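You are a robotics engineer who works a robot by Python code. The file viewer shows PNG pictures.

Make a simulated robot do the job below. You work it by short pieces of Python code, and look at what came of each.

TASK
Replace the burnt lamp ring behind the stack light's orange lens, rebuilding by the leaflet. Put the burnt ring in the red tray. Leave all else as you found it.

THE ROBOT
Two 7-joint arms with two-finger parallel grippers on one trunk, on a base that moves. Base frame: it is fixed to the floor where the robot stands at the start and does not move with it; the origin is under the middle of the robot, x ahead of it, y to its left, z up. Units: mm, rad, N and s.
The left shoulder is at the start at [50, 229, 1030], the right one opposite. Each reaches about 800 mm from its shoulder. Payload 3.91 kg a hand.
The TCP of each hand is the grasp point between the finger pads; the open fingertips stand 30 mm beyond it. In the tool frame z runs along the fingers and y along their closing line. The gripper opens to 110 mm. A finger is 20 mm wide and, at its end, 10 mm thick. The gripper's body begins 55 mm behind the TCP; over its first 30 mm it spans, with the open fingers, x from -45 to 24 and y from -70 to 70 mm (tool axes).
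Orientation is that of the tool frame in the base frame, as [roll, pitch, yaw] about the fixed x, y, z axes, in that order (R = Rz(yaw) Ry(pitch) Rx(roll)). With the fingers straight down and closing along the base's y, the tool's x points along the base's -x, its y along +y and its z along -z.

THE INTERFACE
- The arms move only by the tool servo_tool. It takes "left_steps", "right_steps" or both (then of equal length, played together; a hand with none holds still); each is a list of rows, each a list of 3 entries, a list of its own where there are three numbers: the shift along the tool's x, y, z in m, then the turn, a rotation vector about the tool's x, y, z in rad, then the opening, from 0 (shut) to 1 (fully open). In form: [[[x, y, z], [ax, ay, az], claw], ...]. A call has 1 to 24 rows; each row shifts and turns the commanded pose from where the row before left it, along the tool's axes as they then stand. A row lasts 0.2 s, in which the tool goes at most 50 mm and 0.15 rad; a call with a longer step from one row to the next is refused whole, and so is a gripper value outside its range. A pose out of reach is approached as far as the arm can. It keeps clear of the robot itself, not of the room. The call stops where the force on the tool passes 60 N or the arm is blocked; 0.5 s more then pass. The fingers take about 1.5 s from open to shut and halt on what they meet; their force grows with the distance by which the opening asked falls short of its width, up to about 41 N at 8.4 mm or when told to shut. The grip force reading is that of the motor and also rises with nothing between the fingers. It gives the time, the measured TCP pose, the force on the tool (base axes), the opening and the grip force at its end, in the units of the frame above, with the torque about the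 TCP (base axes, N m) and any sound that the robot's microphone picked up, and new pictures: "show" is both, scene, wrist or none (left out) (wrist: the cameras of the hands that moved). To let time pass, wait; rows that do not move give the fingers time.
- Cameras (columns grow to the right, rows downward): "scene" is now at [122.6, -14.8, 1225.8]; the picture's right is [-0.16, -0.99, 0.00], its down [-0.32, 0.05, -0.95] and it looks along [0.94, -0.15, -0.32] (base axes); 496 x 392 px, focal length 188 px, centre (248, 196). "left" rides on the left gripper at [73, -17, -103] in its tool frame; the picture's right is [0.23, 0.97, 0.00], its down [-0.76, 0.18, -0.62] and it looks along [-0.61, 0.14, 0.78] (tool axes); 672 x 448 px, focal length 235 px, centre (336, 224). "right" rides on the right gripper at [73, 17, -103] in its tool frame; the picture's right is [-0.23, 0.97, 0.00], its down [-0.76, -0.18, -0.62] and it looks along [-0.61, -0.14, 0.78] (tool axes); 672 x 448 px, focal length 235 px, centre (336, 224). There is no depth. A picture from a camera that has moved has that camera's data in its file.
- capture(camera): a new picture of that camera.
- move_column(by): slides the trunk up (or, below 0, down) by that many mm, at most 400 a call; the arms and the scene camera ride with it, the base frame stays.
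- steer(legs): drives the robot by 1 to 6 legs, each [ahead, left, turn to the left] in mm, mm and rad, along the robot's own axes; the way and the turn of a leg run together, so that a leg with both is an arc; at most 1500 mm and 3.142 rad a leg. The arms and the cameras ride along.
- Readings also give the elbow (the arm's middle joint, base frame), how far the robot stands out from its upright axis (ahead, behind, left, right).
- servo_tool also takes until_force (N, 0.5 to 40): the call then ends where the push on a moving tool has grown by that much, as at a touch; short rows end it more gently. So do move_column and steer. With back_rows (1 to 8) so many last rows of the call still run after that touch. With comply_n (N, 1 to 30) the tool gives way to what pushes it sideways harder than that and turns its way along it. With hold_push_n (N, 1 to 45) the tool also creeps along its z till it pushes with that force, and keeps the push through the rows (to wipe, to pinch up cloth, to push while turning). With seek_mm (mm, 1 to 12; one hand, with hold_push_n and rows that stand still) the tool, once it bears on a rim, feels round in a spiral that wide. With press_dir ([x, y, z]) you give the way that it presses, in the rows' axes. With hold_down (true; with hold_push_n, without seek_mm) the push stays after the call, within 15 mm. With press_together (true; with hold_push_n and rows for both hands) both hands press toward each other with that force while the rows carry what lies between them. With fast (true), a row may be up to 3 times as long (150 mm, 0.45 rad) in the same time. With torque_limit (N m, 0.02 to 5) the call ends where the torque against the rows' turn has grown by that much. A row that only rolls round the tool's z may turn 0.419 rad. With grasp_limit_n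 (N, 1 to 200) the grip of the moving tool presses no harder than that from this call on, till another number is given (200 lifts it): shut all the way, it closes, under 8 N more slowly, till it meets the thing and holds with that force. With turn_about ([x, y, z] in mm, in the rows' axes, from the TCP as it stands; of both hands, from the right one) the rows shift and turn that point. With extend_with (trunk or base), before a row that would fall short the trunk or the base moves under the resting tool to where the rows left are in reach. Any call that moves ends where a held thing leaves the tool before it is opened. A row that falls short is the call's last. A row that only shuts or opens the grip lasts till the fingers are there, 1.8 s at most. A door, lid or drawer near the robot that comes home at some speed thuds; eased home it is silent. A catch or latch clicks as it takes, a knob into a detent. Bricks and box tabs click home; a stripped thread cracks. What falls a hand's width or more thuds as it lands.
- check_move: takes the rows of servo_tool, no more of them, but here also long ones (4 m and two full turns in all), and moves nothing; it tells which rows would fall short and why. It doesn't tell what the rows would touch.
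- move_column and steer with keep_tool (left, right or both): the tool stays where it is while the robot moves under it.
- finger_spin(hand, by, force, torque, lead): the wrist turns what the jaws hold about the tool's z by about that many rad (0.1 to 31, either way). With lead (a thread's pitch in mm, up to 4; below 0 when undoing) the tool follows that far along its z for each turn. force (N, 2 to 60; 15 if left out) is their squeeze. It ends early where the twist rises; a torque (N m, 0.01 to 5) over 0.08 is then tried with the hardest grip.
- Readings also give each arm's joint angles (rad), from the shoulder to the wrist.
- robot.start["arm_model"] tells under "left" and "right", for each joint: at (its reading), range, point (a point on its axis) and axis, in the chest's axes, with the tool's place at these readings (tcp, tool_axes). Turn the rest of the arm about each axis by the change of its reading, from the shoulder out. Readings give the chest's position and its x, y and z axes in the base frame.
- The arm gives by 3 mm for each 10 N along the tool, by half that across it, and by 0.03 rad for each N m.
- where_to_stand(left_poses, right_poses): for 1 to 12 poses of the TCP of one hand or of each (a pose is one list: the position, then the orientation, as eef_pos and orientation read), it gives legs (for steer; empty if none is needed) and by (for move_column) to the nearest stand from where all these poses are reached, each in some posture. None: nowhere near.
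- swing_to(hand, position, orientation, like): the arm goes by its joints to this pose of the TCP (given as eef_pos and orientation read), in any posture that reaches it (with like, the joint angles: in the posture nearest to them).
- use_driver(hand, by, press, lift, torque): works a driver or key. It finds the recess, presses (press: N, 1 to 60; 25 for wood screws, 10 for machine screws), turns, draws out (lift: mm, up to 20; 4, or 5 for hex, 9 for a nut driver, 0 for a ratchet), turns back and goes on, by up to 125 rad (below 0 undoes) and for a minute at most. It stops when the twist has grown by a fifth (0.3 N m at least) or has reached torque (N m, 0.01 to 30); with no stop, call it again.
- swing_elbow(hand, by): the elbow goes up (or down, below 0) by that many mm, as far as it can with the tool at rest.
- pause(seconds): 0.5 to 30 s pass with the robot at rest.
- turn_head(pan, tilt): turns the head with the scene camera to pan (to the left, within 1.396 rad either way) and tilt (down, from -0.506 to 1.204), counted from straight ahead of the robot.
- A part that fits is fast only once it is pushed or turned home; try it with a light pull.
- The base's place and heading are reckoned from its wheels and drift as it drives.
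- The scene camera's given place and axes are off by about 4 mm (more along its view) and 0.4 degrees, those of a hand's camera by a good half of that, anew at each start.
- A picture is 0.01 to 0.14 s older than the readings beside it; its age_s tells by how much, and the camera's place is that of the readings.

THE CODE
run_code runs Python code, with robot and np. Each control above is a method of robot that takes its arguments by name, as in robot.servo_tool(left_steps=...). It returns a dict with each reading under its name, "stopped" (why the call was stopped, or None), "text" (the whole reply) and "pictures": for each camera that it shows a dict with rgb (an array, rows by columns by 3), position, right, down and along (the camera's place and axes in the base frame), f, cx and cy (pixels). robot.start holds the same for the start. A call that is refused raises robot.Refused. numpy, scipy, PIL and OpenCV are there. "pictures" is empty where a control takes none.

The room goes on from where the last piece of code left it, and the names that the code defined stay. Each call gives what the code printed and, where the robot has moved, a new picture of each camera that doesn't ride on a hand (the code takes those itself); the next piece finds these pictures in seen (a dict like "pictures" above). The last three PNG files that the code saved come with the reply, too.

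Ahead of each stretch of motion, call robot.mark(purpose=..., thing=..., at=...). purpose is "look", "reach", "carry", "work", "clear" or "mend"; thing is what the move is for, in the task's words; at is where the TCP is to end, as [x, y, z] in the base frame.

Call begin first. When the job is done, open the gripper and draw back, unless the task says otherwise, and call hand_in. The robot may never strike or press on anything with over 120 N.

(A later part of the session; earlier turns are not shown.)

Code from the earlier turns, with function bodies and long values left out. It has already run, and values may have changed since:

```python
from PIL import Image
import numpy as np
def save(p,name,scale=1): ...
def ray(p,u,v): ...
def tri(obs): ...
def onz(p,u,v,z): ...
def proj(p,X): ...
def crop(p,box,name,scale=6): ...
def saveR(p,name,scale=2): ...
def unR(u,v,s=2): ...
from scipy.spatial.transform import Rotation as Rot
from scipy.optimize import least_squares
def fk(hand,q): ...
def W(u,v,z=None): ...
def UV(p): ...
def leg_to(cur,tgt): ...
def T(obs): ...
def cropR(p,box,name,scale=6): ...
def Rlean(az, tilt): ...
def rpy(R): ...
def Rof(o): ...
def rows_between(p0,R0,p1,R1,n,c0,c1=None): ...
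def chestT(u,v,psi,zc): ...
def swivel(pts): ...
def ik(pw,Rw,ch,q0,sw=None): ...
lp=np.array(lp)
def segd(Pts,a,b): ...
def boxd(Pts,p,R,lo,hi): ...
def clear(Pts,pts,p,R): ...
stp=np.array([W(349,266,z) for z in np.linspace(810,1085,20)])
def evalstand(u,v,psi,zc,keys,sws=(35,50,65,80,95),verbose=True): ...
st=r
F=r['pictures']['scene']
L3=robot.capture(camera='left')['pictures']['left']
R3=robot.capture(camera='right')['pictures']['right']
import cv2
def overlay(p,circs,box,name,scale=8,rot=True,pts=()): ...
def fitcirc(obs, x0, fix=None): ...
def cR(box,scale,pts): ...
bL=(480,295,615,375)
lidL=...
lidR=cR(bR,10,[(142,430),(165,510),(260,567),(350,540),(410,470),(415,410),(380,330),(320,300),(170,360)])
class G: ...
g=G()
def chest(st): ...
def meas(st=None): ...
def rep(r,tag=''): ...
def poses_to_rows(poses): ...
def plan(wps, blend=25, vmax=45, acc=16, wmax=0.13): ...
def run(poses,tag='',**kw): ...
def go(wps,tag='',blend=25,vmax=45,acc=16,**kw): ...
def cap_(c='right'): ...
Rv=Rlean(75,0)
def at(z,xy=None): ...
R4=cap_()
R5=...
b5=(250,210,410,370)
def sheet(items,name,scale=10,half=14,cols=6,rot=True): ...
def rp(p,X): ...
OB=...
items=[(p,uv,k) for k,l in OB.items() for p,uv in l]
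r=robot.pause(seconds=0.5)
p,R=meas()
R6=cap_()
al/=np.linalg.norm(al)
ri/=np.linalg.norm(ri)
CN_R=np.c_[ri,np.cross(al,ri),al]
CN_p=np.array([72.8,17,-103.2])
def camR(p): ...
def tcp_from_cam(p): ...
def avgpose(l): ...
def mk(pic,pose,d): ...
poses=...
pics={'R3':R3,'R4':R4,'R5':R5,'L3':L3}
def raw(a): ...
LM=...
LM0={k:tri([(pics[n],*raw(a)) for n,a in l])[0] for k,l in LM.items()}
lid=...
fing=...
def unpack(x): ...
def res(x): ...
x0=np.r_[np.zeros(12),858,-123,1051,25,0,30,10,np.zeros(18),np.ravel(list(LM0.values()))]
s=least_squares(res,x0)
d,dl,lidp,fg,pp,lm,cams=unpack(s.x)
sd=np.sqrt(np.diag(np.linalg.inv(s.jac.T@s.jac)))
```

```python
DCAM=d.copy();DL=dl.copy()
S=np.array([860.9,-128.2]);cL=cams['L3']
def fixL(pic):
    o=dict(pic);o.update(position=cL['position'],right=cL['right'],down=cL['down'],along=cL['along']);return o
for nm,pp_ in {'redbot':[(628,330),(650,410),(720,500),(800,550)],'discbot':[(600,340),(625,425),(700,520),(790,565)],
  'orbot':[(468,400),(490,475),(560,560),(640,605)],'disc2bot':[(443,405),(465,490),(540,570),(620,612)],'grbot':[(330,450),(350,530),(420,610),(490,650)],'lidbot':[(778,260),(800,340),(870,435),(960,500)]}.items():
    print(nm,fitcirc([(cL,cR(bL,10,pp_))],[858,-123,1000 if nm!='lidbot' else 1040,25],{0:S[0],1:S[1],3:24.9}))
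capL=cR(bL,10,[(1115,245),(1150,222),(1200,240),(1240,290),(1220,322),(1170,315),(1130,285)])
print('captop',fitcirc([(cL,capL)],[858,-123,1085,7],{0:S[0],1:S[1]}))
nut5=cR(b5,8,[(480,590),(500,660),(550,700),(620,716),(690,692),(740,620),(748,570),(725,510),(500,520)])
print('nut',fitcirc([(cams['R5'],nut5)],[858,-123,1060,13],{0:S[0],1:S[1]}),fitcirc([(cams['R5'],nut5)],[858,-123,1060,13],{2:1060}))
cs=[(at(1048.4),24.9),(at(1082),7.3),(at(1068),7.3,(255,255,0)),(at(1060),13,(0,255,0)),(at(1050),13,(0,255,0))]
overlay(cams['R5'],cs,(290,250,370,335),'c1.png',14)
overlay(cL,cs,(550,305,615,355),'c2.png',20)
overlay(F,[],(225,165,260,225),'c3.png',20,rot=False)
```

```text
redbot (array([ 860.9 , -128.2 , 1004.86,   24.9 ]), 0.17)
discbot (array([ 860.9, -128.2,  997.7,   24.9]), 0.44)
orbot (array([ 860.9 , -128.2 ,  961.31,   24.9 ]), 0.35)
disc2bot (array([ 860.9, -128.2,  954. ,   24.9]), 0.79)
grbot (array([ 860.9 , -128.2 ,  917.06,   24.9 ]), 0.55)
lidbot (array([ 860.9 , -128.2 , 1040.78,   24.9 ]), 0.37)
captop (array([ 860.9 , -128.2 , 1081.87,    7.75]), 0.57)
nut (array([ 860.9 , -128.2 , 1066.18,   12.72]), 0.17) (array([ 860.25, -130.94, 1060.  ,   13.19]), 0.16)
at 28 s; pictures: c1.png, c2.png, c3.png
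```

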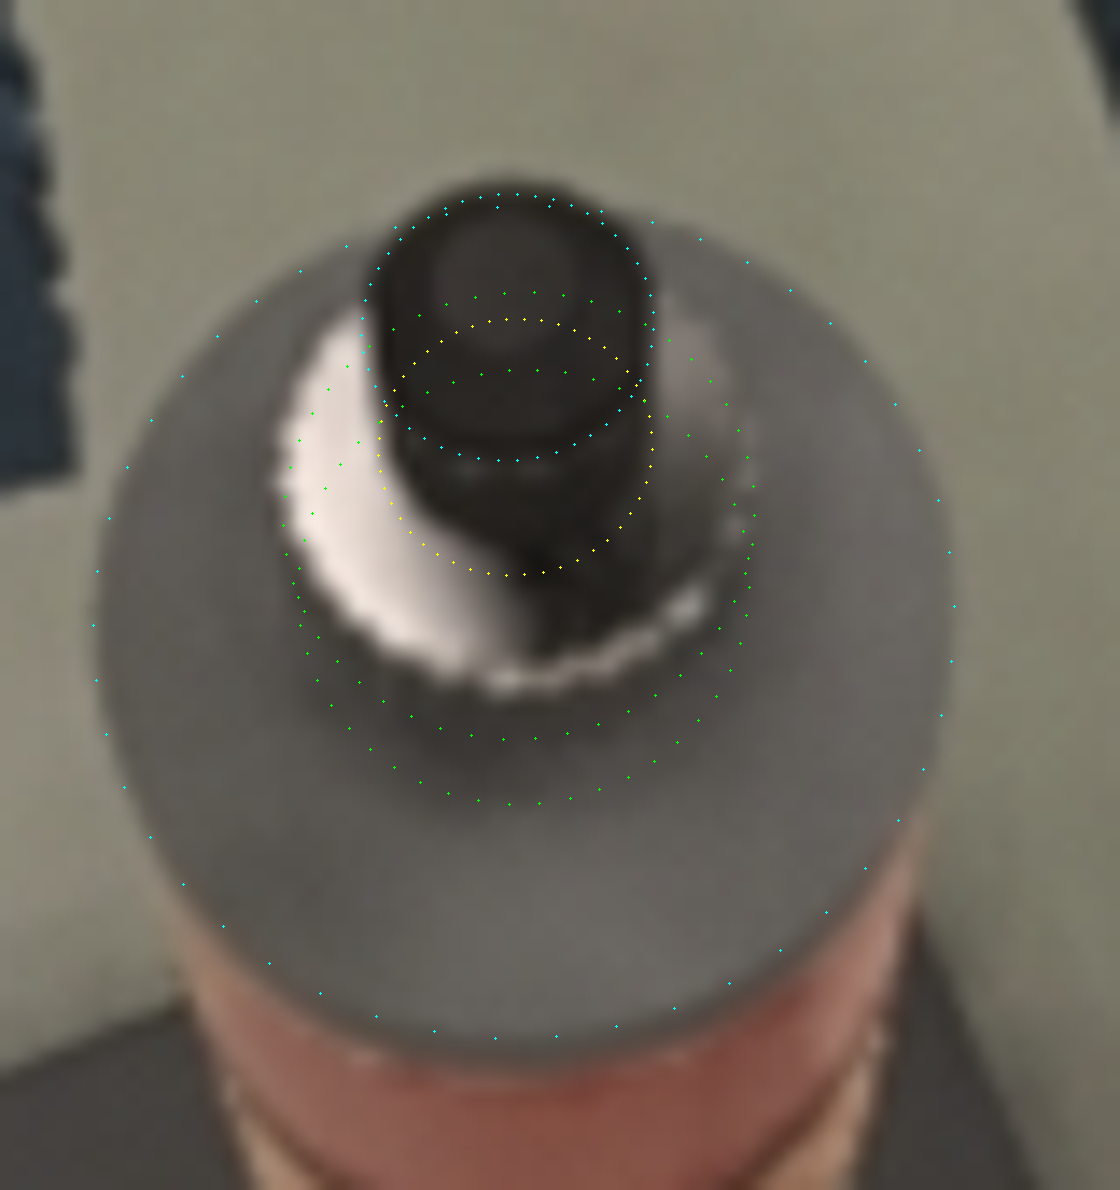

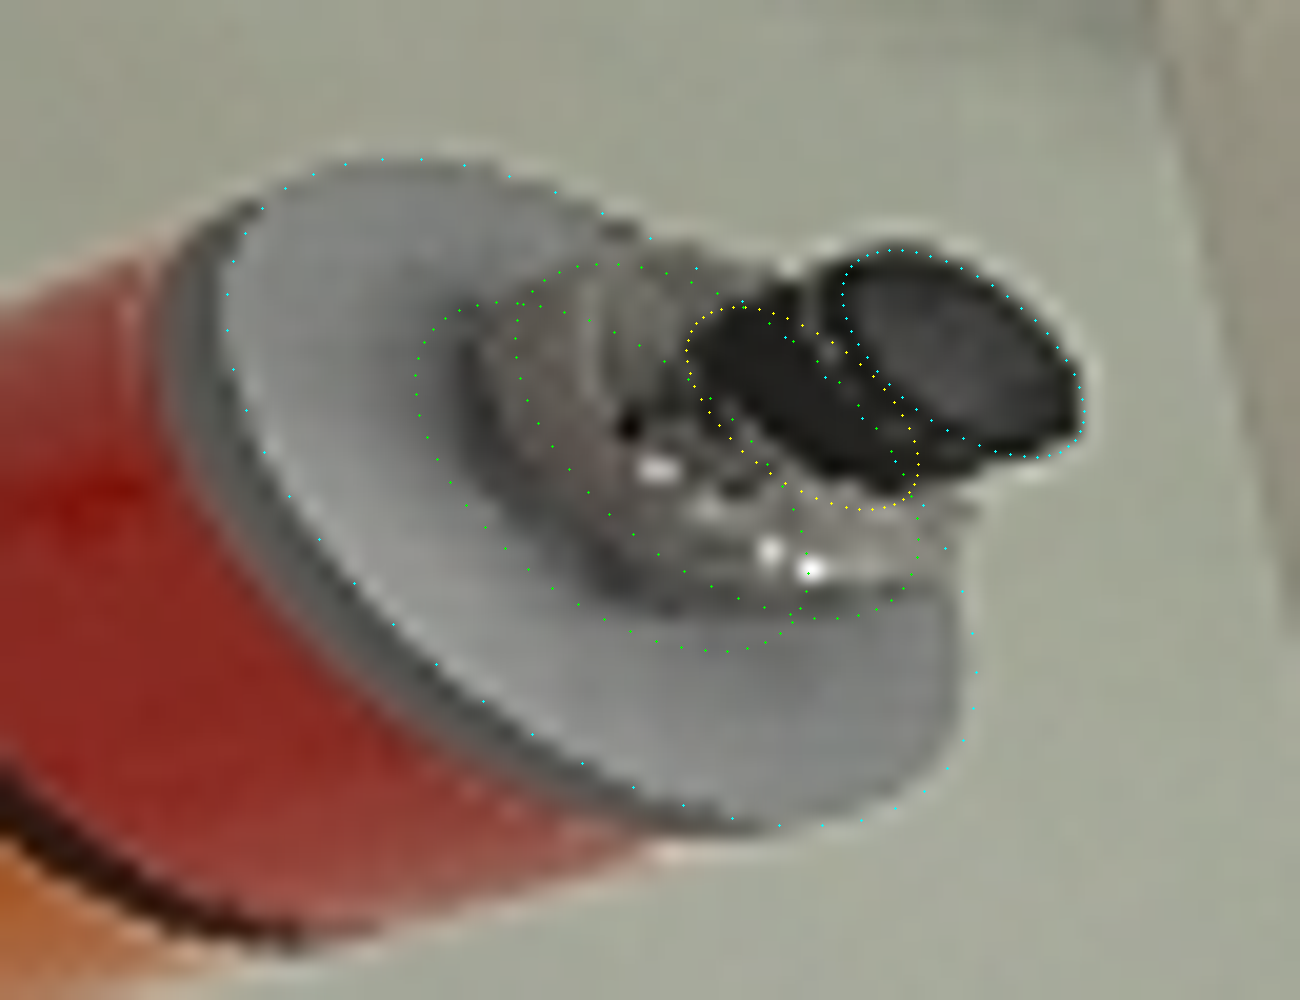

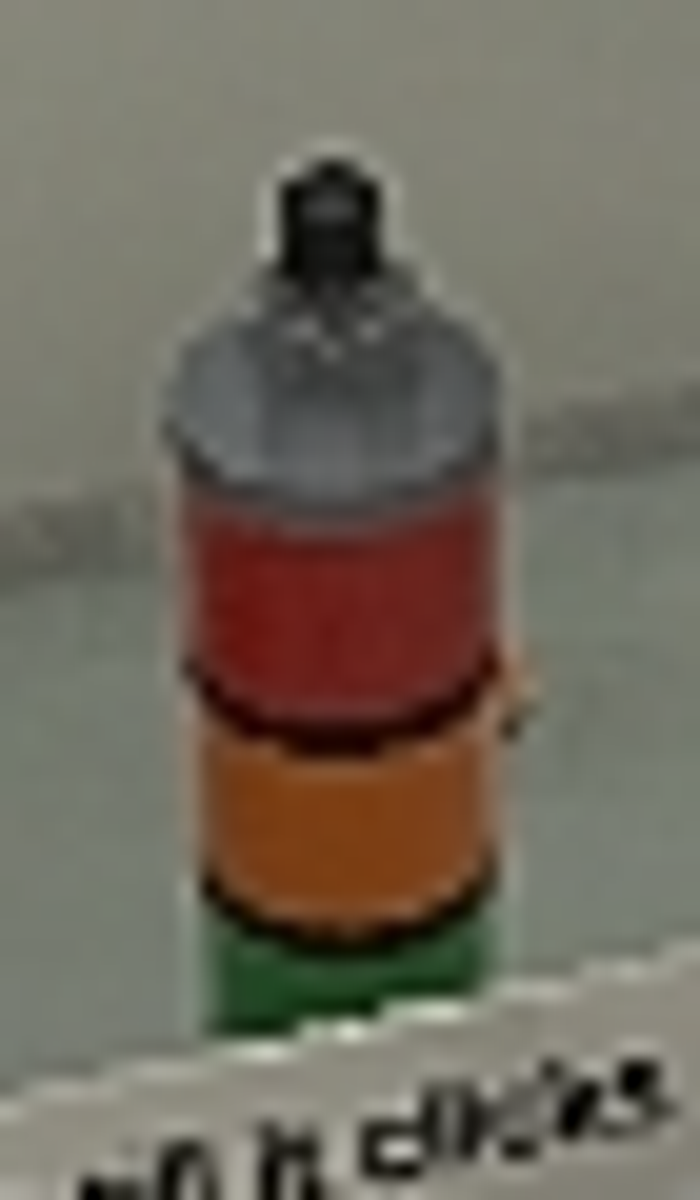

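```python
def tcp_est(pic=None):
    l=[meas()]
    if pic is not None:l.append(tcp_from_cam(pic))
    l.append((g.p,g.R))
    return avgpose(l)
def look(use_cmd=True):
    pic=cap_()
    pose=tcp_est(pic) if use_cmd else avgpose([meas(),tcp_from_cam(pic)])
    o=mk(pic,pose,DCAM);o['pose']=pose;return o
def grip(c,tag='grip',n=0,**kw):
    return run([(g.p,g.R,c)]*(1+n),tag,**kw)
go([(at(1112),Rv,30),(at(1101),Rv,26)],'reach',blend=5)
a=look();overlay(a,[(at(1082.5),7.3),(at(1066),12.7,(0,255,0))],(270,200,400,330),'c1.png',8)
grip(0,n=2,grasp_limit_n=28)
a2=look();overlay(a2,[(at(1082.5),7.3),(at(1066),12.7,(0,255,0))],(270,200,400,330),'c2.png',8)
overlay(fixL(cap_('left')),[],(540,280,672,380),'c3.png',10)
```

```text
reach t 29.3 stop None | p [ 859.1 -127.7 1102. ] err [-1.8  0.5  1. ] rot [ 0.  2. -1.] w 26.0 gf 0.1 F [0.1, 0.0, -0.5] T [-0.01, -0.01, 0.01] 
     q [1.986, 0.752, -1.967, 1.548, -1.269, 1.478, -0.358] el [ 161.6   33.4 1316.4] zc 1225.1
     > right joints allow a turn about the tool's z of: [3.491, -2.618]
     > stops so far: 1
grip t 30.7 stop None | p [ 859.4 -127.7 1102.2] err [-1.5  0.5  1.2] rot [ 1.  1. -1.] w 14.0 gf 21.8 F [-0.1, 0.2, 0.9] T [0.0, 0.05, -0.05] 
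     q [1.984, 0.75, -1.967, 1.546, -1.269, 1.478, -0.358] el [ 161.6   33.4 1316.4] zc 1225.1
     > right_mean force: [0.26, -0.08, -0.1]
     > right joints allow a turn about the tool's z of: [3.491, -2.618]
     > stops so far: 1
at 31 s; pictures: scene, c1.png, c2.png, c3.png
```

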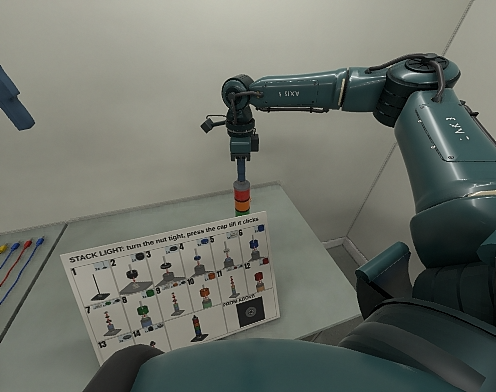

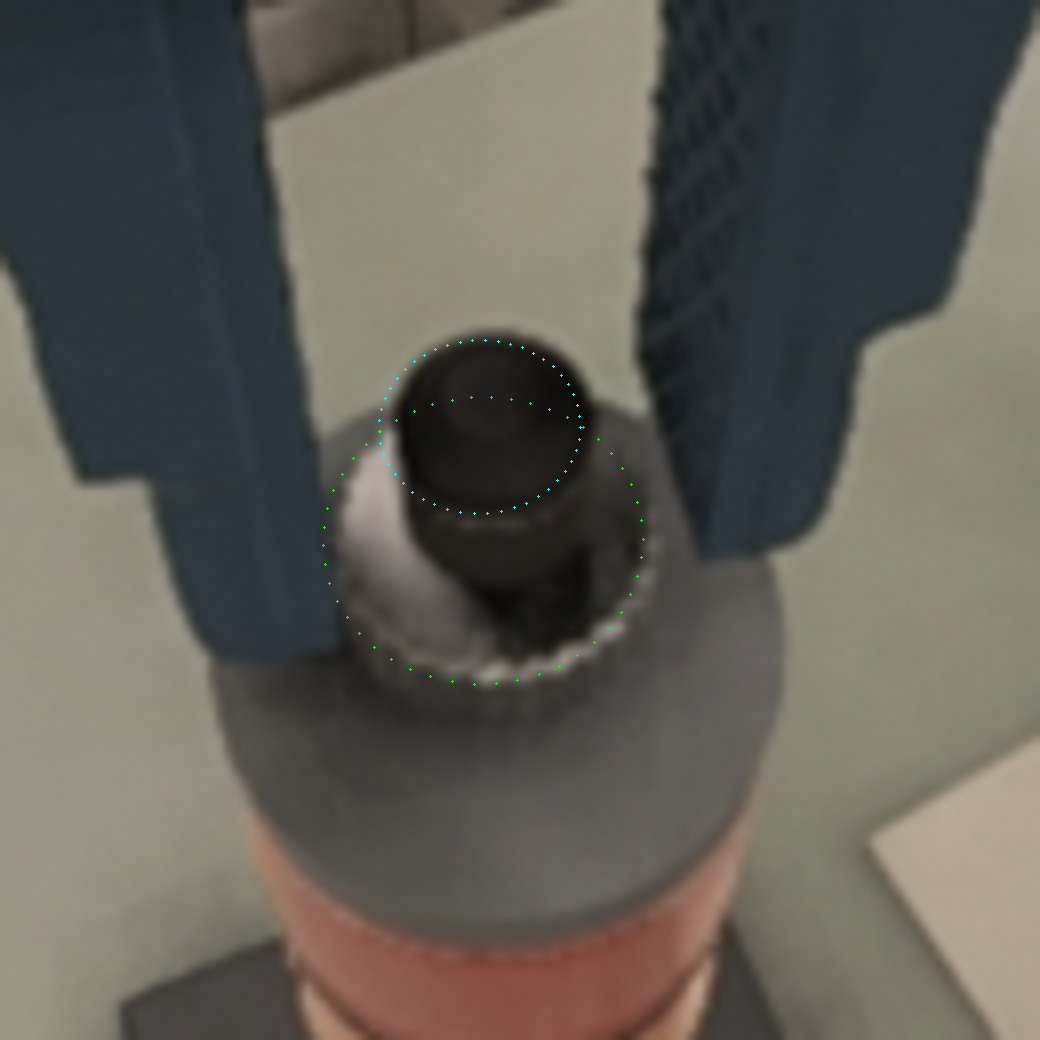

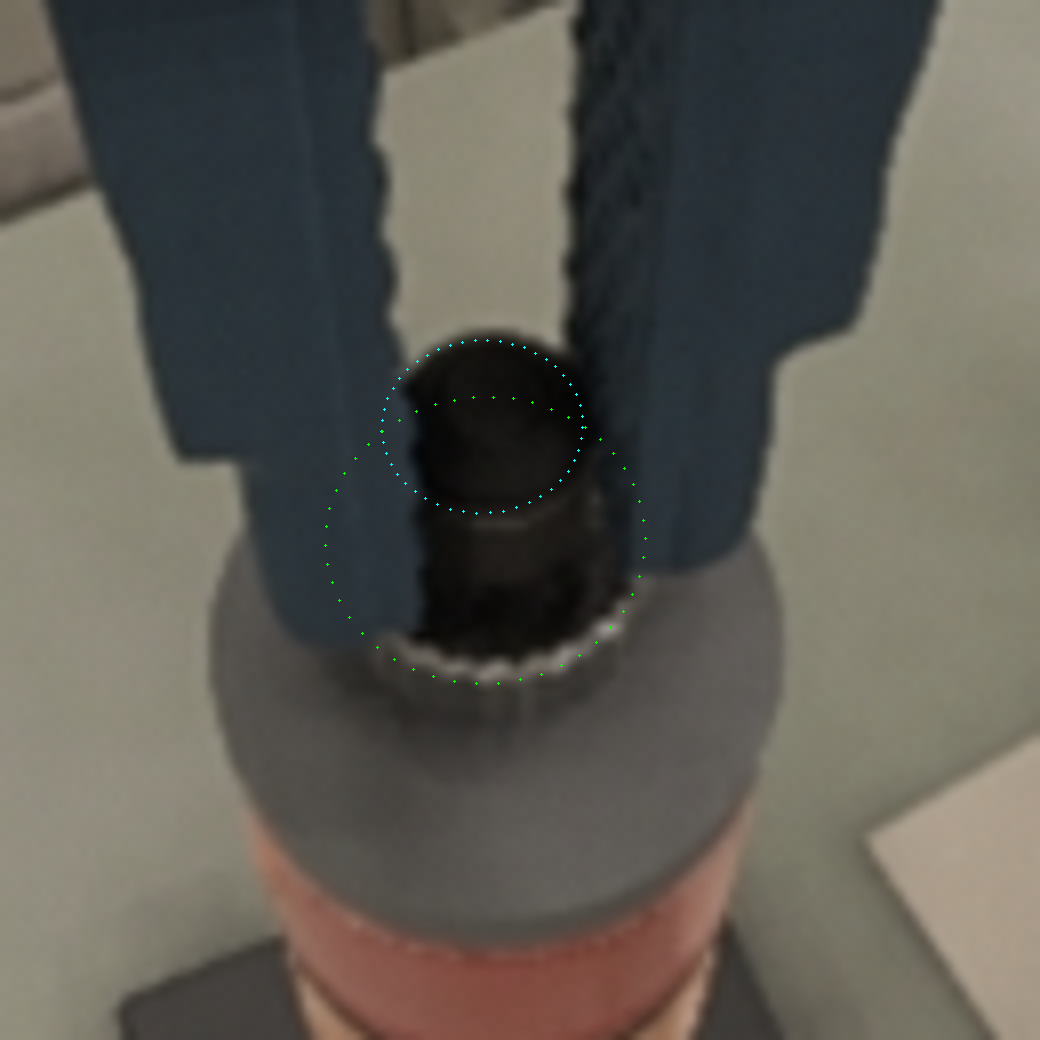

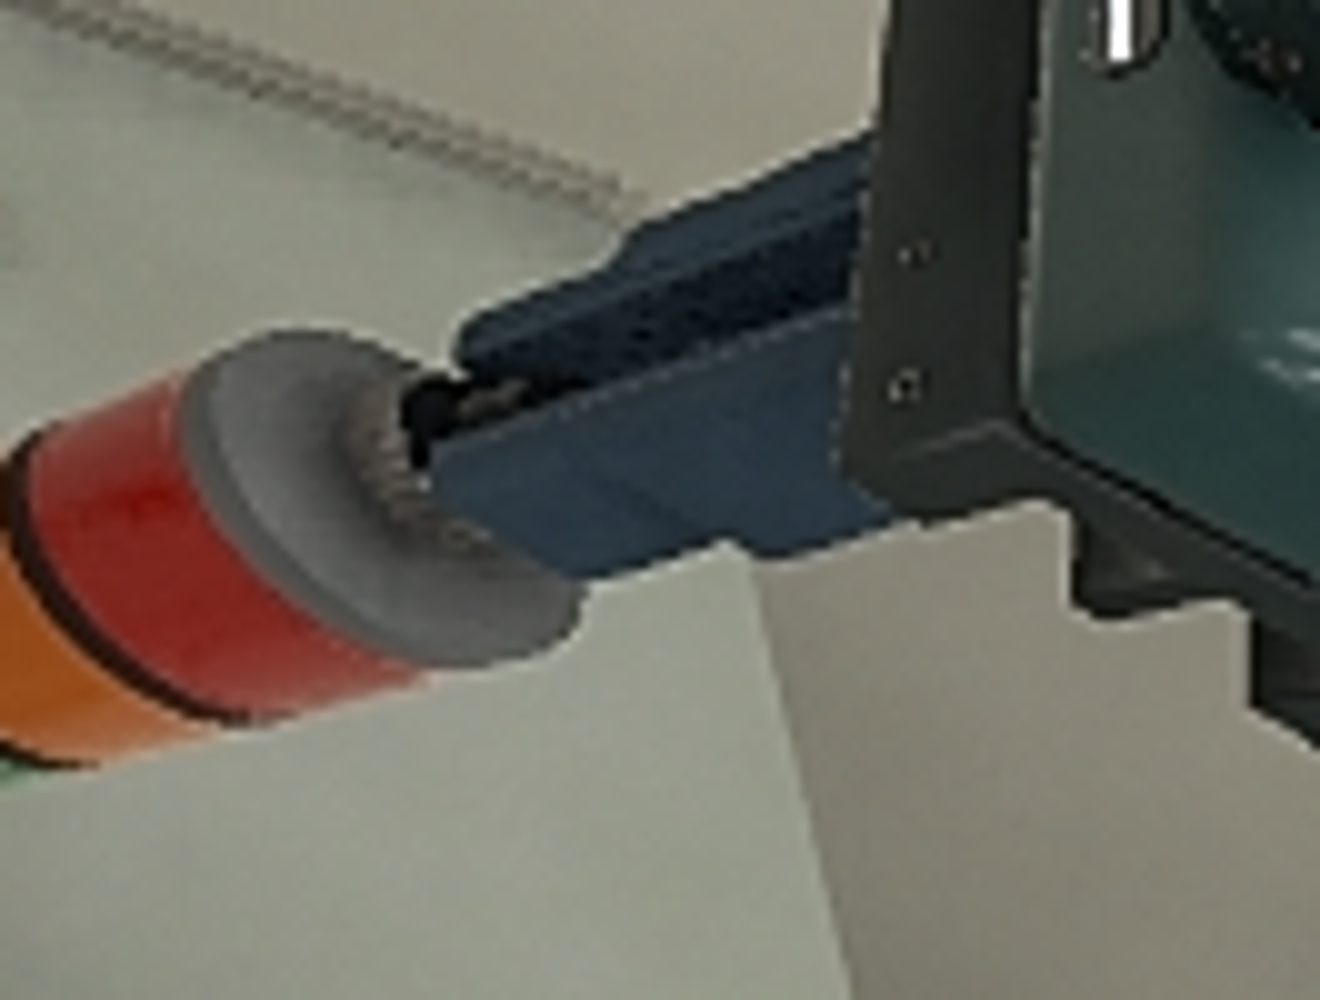

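```python
print(a['pose'][0],tcp_from_cam(cap_())[0])
robot.mark(purpose='work',thing='cap (pull it off)',at=[860.9,-128.2,1121.0])
r=run([(at(1101+dz),Rv,0) for dz in (2,4,6,9,12,16,20)],'pull',until_force=18)
a=look();overlay(a,[(at(1048.4),24.9),(at(1066),12.7,(0,255,0))],(270,200,400,340),'c1.png',8)
overlay(fixL(cap_('left')),[],(460,280,672,400),'c3.png',7)
```

```text
[ 859.87391064 -128.16318197 1101.68468449] [ 859.94155556 -128.53828842 1102.26414934]
pull t 32.5 stop None | p [ 860.9 -127.5 1122.7] err [0.  0.7 1.7] rot [-0. -3. -3.] w 14.0 gf 21.8 F [0.4, 0.3, 0.1] T [0.04, 0.01, 0.01] 
     q [2.012, 0.745, -1.948, 1.527, -1.25, 1.52, -0.367] el [ 157.    35.1 1320.6] zc 1225.1
     > right joints allow a turn about the tool's z of: [3.491, -2.618]
     > heard: pop
     > stops so far: 1
at 33 s; pictures: scene, c1.png, c3.png
```

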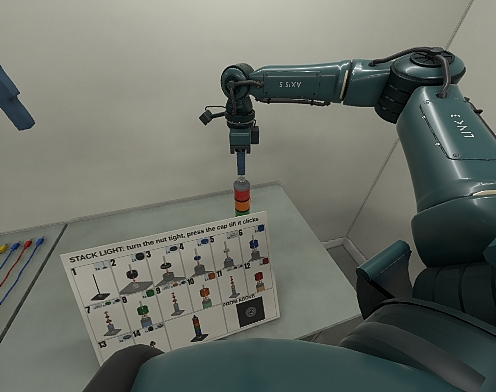

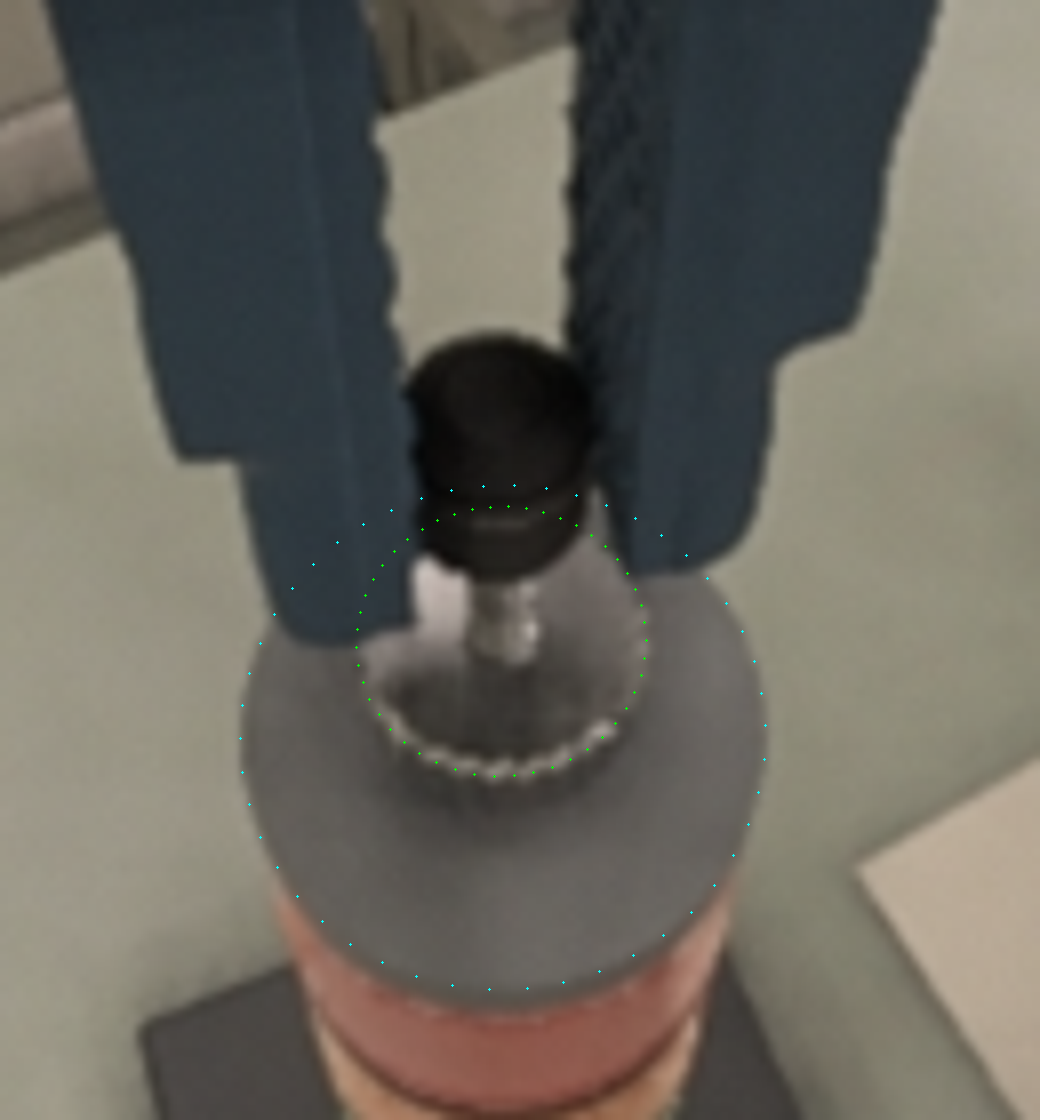

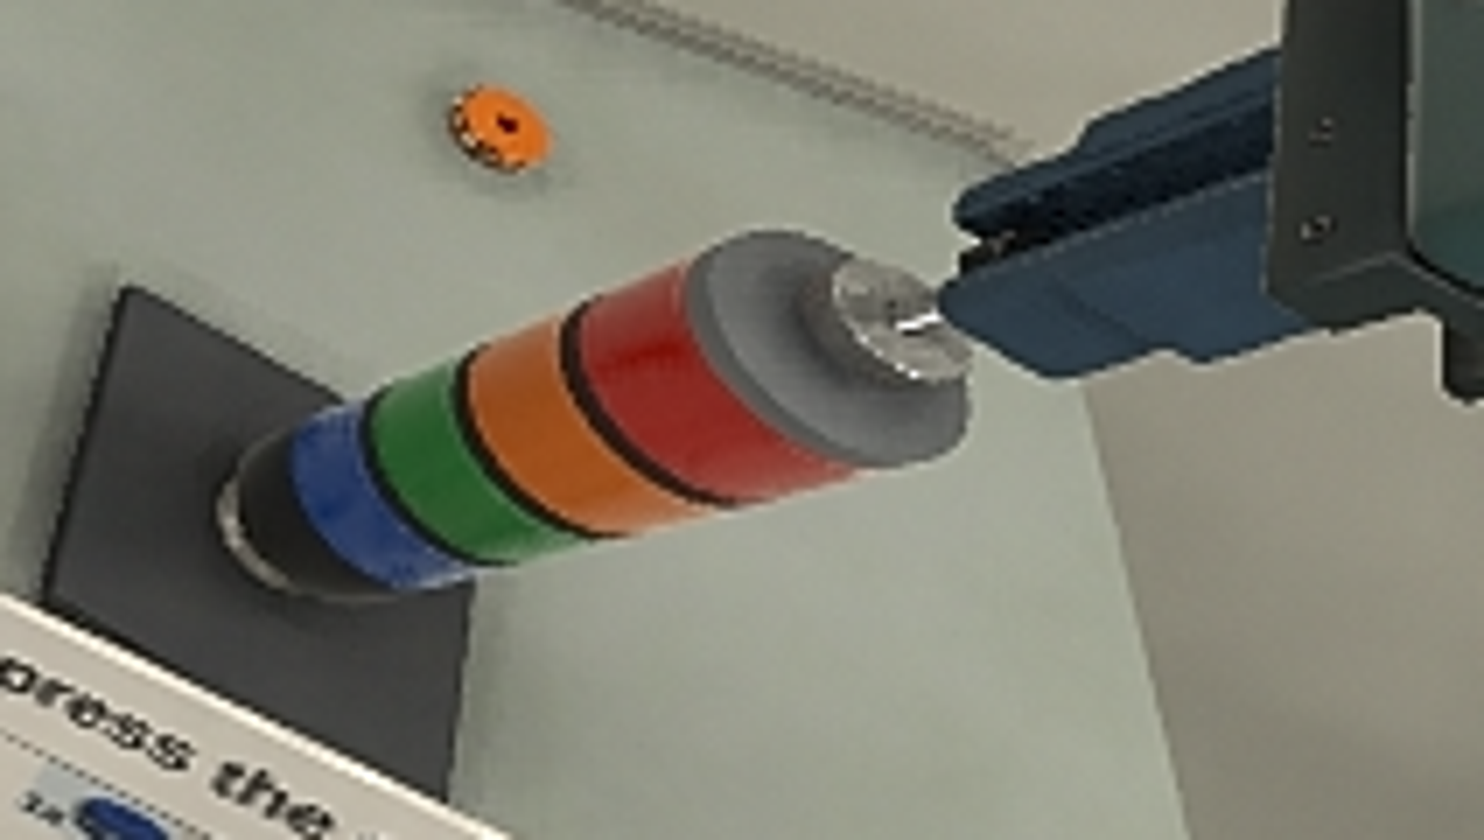

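```python
def xy(u,v): return W(u,v)
SP={'cap':xy(170,70),'nut':xy(222,72),'w1':xy(282,76),'redring':xy(342,78),'w2':xy(402,80),
    'redlens':xy(180,160),'orlens':xy(260,160),'disc':xy(340,156),'lid':xy(420,150)}
def chk(poses): 
    t=robot.check_move(right_steps=poses_to_rows(poses[:24]))['text'];print('check',len(poses),t);return t
def mark(purpose,thing,p): robot.mark(purpose=purpose,thing=thing,at=[round(float(a),1) for a in p])
mark('carry','cap',at(836,SP['cap']))
mid=at(1125,xy(335,165))
ps=plan([(mid,Rv,0),(at(930,SP['cap']),Rv,0),(at(848,SP['cap']),Rv,0)],blend=50)
chk(ps)
q=np.array(g.st['right_joint angles']);ch=chest(g.st)
for p,R,c in ps[::2]:
    q,e,pts,s=ik(p,R,ch,q);print(UV(p),q.round(2),round(s),round(clear(lp,pts,p,R)),round(clear(stp,pts,p,R)-25))
```

```text
check 13 every row is in reach
[ 348.1  252.8 1121.4] [ 2.02  0.78 -1.95  1.55 -1.26  1.52 -0.38] 75 123 66
[ 337.1  191.  1121.6] [ 2.06  0.95 -1.98  1.63 -1.3   1.56 -0.46] 79 125 77
[ 297.1  143.2 1080.2] [ 2.06  1.17 -2.02  1.83 -1.39  1.52 -0.46] 82 87 60
[ 244.6  112.9 1018.1] [ 2.    1.38 -2.1   2.04 -1.55  1.44 -0.44] 83 63 49
[192.1  82.7 956. ] [ 1.9   1.58 -2.19  2.18 -1.74  1.34 -0.46] 82 53 102
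[170.   70.  883.5] [ 1.76  1.56 -2.33  2.14 -1.9   1.1  -0.43] 72 66 127
[170.  70. 848.] [ 1.68  1.47 -2.38  2.07 -1.94  0.96 -0.37] 65 68 127
at 33 s; pictures: scene
```

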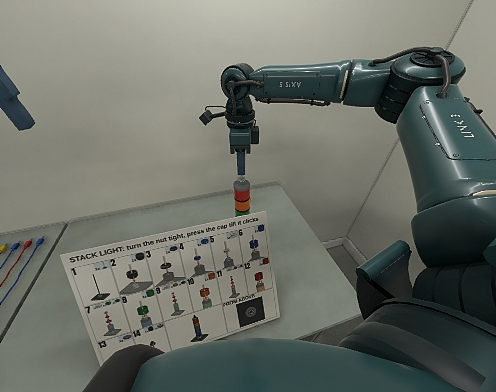

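```python
r=run(ps,'carry')
if not r['stopped']:
    r=run([(at(z,SP['cap']),Rv,0) for z in np.arange(846,826,-1.5)],'touch',until_force=2.0)
    a=look(False);print(a['pose'][0]);saveR(a,'right.png')
```

```text
carry t 35.6 stop None | p [ 708.7 -343.6  846.9] err [-2.4  1.6 -1.1] rot [-0. -3. -3.] w 14.0 gf 21.8 F [0.3, -1.1, -0.4] T [0.0, 0.02, 0.01] 
     q [1.543, 1.487, -2.229, 2.082, -1.955, 0.986, -0.368] el [   6.1 -116.8 1207.7] zc 1222.1
     > right joints allow a turn about the tool's z of: [3.316, -2.618]
     > stops so far: 1
touch t 38.9 stop stopped in row 14 (right hand): the force on the tool changed by as much as was asked; the commanded pose now lies on the row's line, as far along as the tool got | p [ 710.7 -345.4  830.4] err [-0.4 -0.2  3.9] rot [-0. -3. -3.] w 14.0 gf 22.7 F [-0.2, -0.6, -0.5] T [-0.02, 0.01, 0.0] 
     q [1.499, 1.447, -2.243, 2.04, -1.976, 0.927, -0.347] el [  16.4 -109.6 1202.5] zc 1222.0
     > right joints allow a turn about the tool's z of: [3.316, -2.618]
     > stops so far: 1
     > stopped in row 14 (right hand): the force on the tool changed by as much as was asked; the commanded pose now lies on the row's line, as far along as the tool got
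[ 710.93225113 -345.22739809  830.27232128]
at 39 s; pictures: scene, right.png
```

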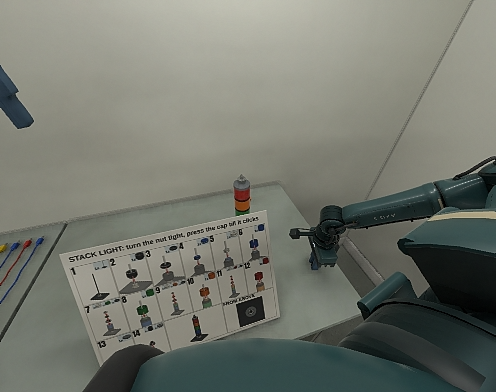

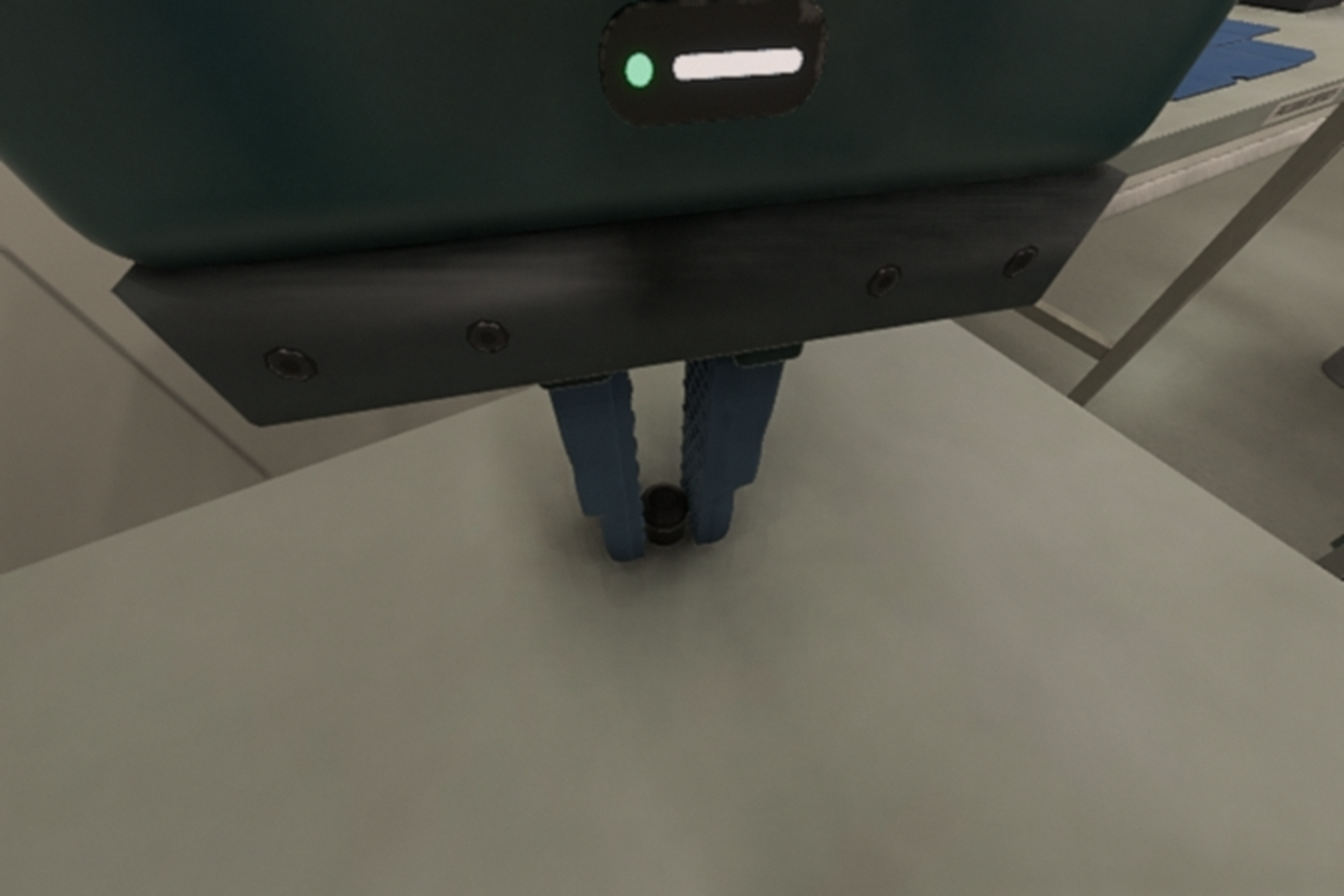

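```python
def run(poses,tag='',**kw):
    for i in range(0,len(poses),24):
        part=poses[i:i+24];prev=g.p
        r=robot.servo_tool(right_steps=poses_to_rows(part),**kw)
        g.p,g.R,g.c=np.array(part[-1][0],float),part[-1][1],part[-1][2]
        if r['stopped']:
            pm,Rm=meas(r)
            if "on the row's line" in r['stopped']:
                pm=(pm+tcp_from_cam(cap_())[0])/2
                pl=[prev]+[np.array(a[0],float) for a in part];best=None
                for j in range(len(part)):
                    d_=pl[j+1]-pl[j];t=np.clip((pm-pl[j])@d_/max(d_@d_,1e-9),0,1);x=pl[j]+t*d_
                    if best is None or np.linalg.norm(x-pm)<best[0]:best=(np.linalg.norm(x-pm),x,j)
                g.p,g.R,g.c=best[1],part[best[2]][1],part[best[2]][2]
            else: g.p,g.R=avgpose([(pm,Rm),tcp_from_cam(cap_())])
            rep(r,tag);break
        rep(r,tag)
    return r
def rep(r,tag=''):
    g.st=r;p,R=meas(r)
    print(tag,'t',r['time'],'STOP: '+r['stopped'] if r['stopped'] else '','| p',p,'err',(p-g.p).round(1),'rot',(Rot.from_matrix(R@g.R.T).as_rotvec()*1000).round(0),'w',r['right_width'],'gf',r['right_finger_force'],
      'F',r['right_ft_force'],'T',r['right_ft_torque'],'\n     q',r['right_joint angles'],'el',UV(np.array(r['right_elbow'])),'zc',r['chest position'][2])
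    std=('time','left_','right_eef','right_orient','right_ft_force:','right_ft_torque','right_width','right_finger','right_joint','right_elbow','trunk','robot x','stands','chest','head','stops so far','right joints allow','stopped in row')
    for l in r['text'].split('\n'):
        if not l.startswith(std): print('     >',l)
g.p,g.R=at(830.3,SP['cap']),Rv
PL={'cap':g.p.copy()}
crop_in=(270,200,400,330)
overlay(a,[],crop_in,'c1.png',8)
mark('clear','cap',at(870,SP['cap']))
grip(26,'open')
b=look();overlay(b,[(at(800,SP['cap']),7.3),(at(814,SP['cap']),7.3)],crop_in,'c2.png',8)
mark('reach','nut',at(1085))
ps=plan([(at(930,SP['cap']),Rv,30),(at(1130,xy(335,165)),Rv,40),(at(1128),Rv,40),(at(1112),Rv,40)],blend=[50,50,10])
r=run(ps,'to nut')
c=look();overlay(c,[(at(1048.4),24.9),(at(1066),12.7,(0,255,0)),(at(1078),3,(255,255,0))],(270,200,400,340),'c3.png',8)
```

```text
open t 39.5  | p [ 710.7 -345.4  830.4] err [-0.4 -0.2  0.1] rot [-0. -3. -3.] w 26.2 gf 0.1 F [0.1, 0.5, -0.1] T [0.0, 0.0, -0.02] 
     q [1.499, 1.447, -2.243, 2.04, -1.976, 0.927, -0.347] el [  18.9 -112.6 1204.1] zc 1222.1
     > right_mean force: [-0.46, -0.08, 0.13]
to nut t 42.7  | p [ 861.6 -127.7 1110.2] err [ 0.7  0.5 -1.8] rot [-3.  4. -0.] w 39.8 gf 0.0 F [-0.5, 0.3, -0.4] T [-0.03, 0.0, 0.01] 
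     q [1.808, 0.78, -1.672, 1.536, -1.403, 1.648, -0.326] el [ 166.2   28.1 1277.5] zc 1222.1
at 43 s; pictures: scene, c1.png, c2.png, c3.png
```

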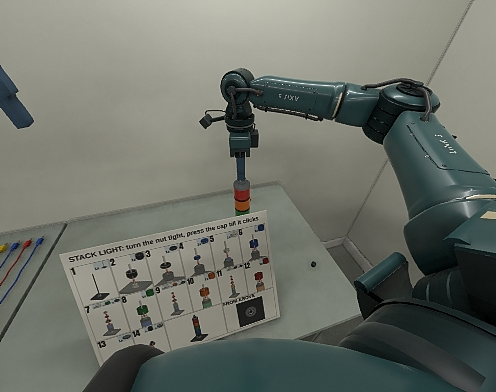

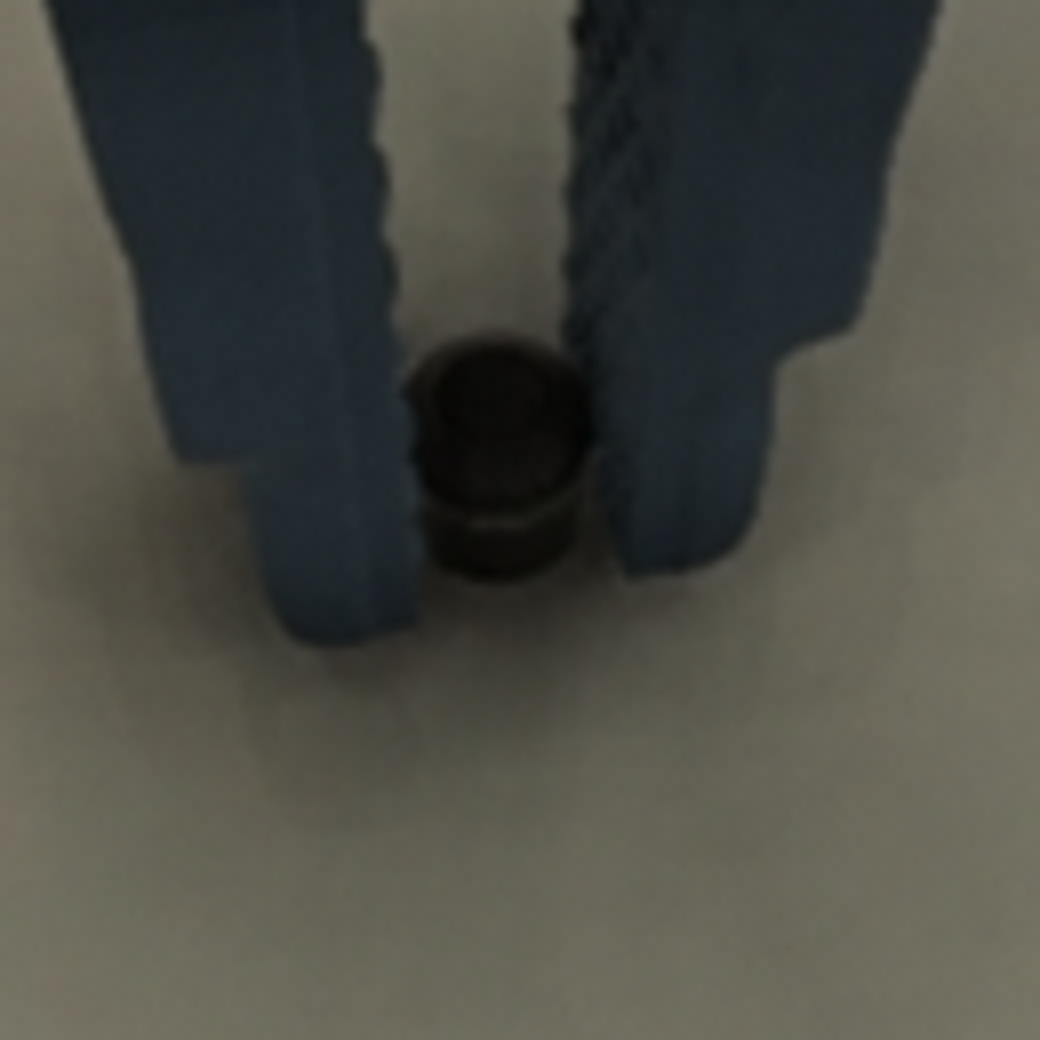

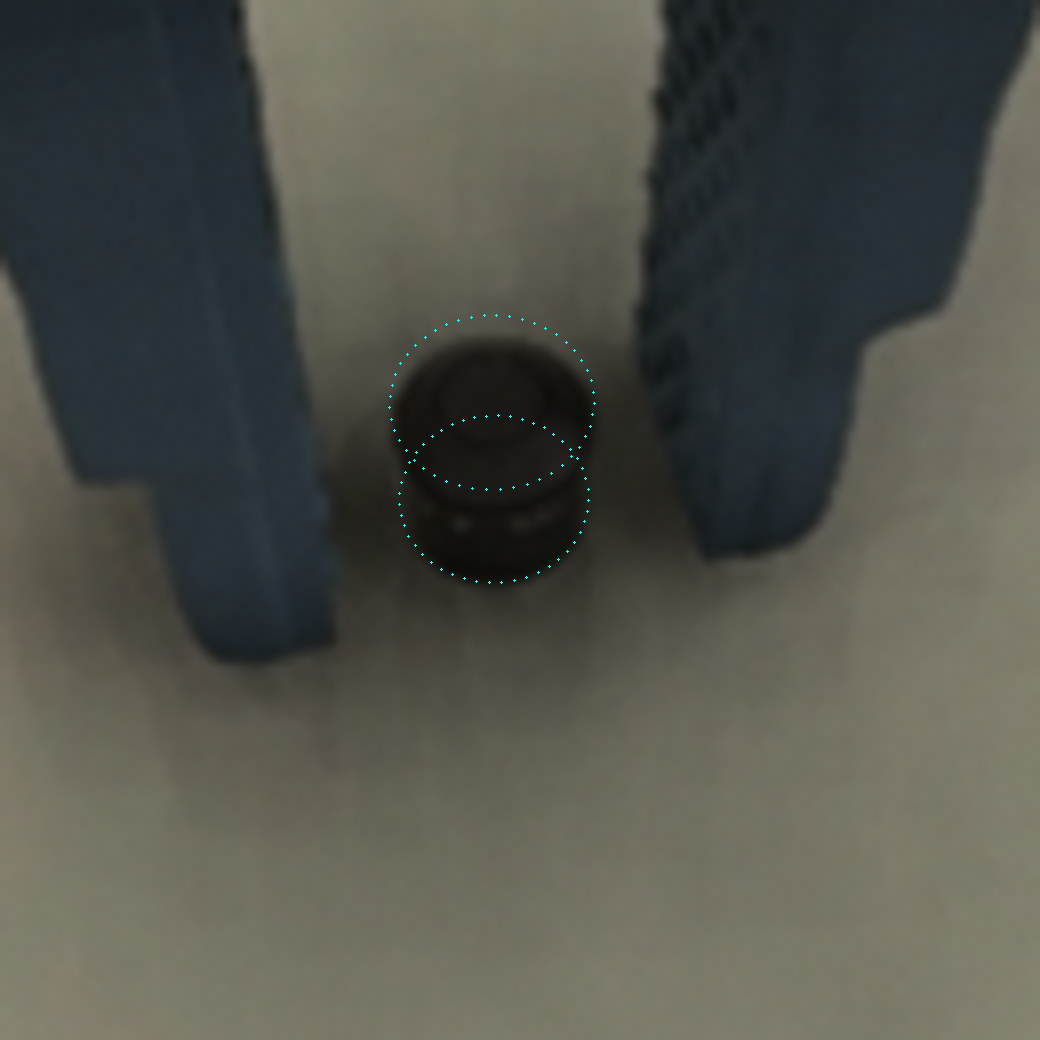

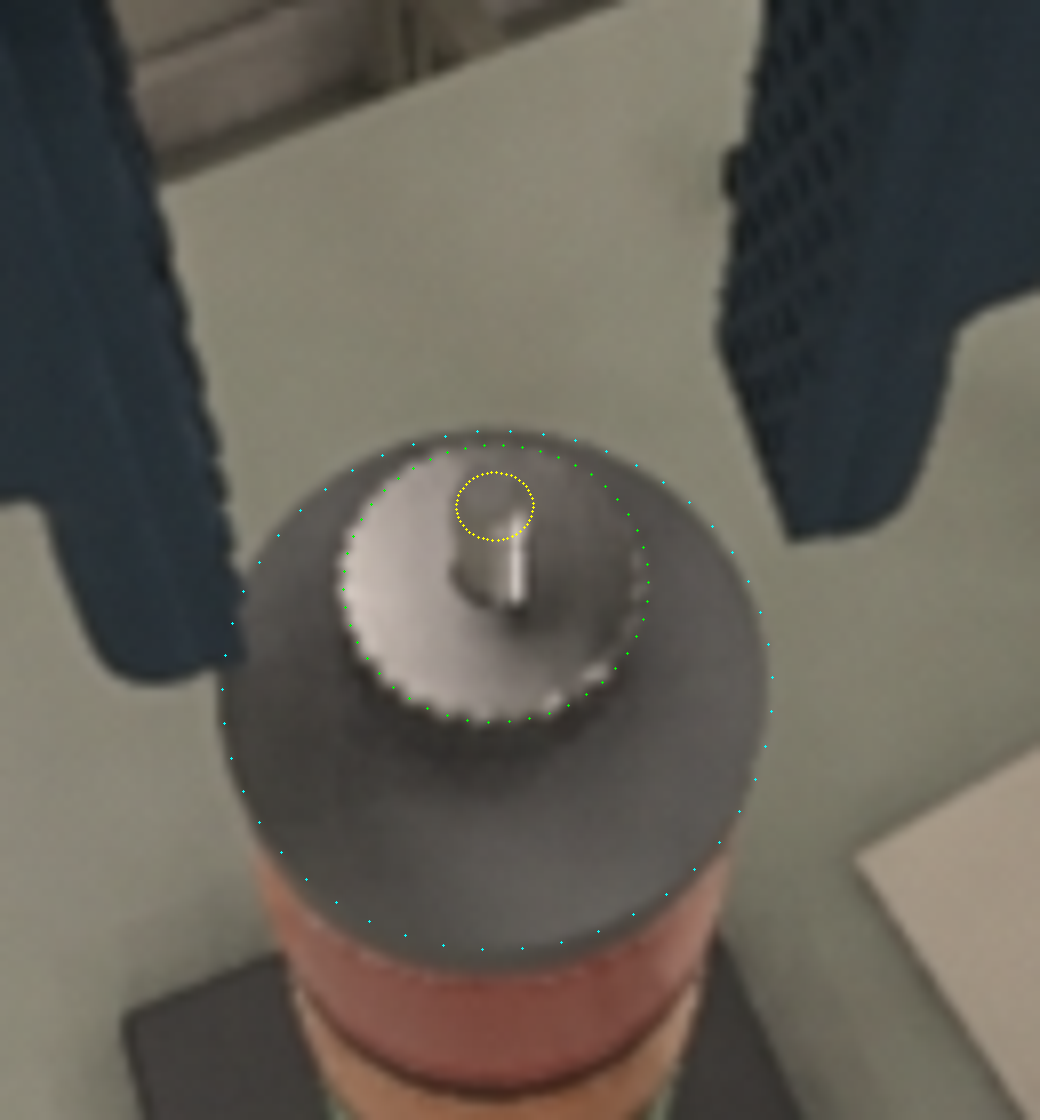

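```python
go([(at(1086),Rv,35)],'reach',vmax=20)
Lb=cap_('left')
grip(0,n=1,grasp_limit_n=30)
n0=look()
mark('work','nut (undo)',at(1086))
Rz=lambda a:Rot.from_rotvec([0,0,a]).as_matrix()
r=run([(g.p,Rv@Rz(-a),0) for a in (0.05,0.15,0.27,0.4)],'loosen',torque_limit=1.0)
overlay(n0,[(at(1048.4),24.9),(at(1066),12.7,(0,255,0)),(at(1079),3,(255,255,0))],(270,200,400,340),'c1.png',8)
La=cap_('left')
im=np.hstack([np.asarray(x['rgb'])[::-1,::-1][280:400,460:640] for x in (Lb,La)]);Image.fromarray(im).resize((360*4,120*4),Image.BICUBIC).save('c2.png')
```

```text
reach t 43.7  | p [ 859.2 -128.1 1085.1] err [-1.7  0.1 -0.9] rot [-2.  4. -0.] w 35.0 gf 0.1 F [-0.1, -0.4, 0.2] T [0.05, 0.01, 0.0] 
     q [1.782, 0.791, -1.71, 1.559, -1.422, 1.587, -0.321] el [ 170.    22.9 1266.3] zc 1221.9
grip t 45.0  | p [ 861.3 -129.  1084.2] err [ 0.4 -0.8 -1.8] rot [-3. -1. -3.] w 24.7 gf 24.9 F [2.1, 0.3, 0.3] T [-0.01, 0.02, 0.02] 
     q [1.782, 0.791, -1.71, 1.559, -1.424, 1.585, -0.319] el [ 166.7   21.8 1267.4] zc 1221.9
     > right_mean force: [1.47, -0.05, 0.33]
loosen t 46.6  | p [ 861.5 -129.  1084.3] err [ 0.6 -0.8 -1.7] rot [-1. -2. -3.] w 24.7 gf 25.1 F [-0.7, -0.4, -0.3] T [0.02, -0.01, 0.02] 
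     q [1.763, 0.791, -1.684, 1.557, -1.436, 1.599, -0.721] el [ 165.9   26.7 1264.3] zc 1221.9
at 47 s; pictures: scene, c1.png, c2.png
```

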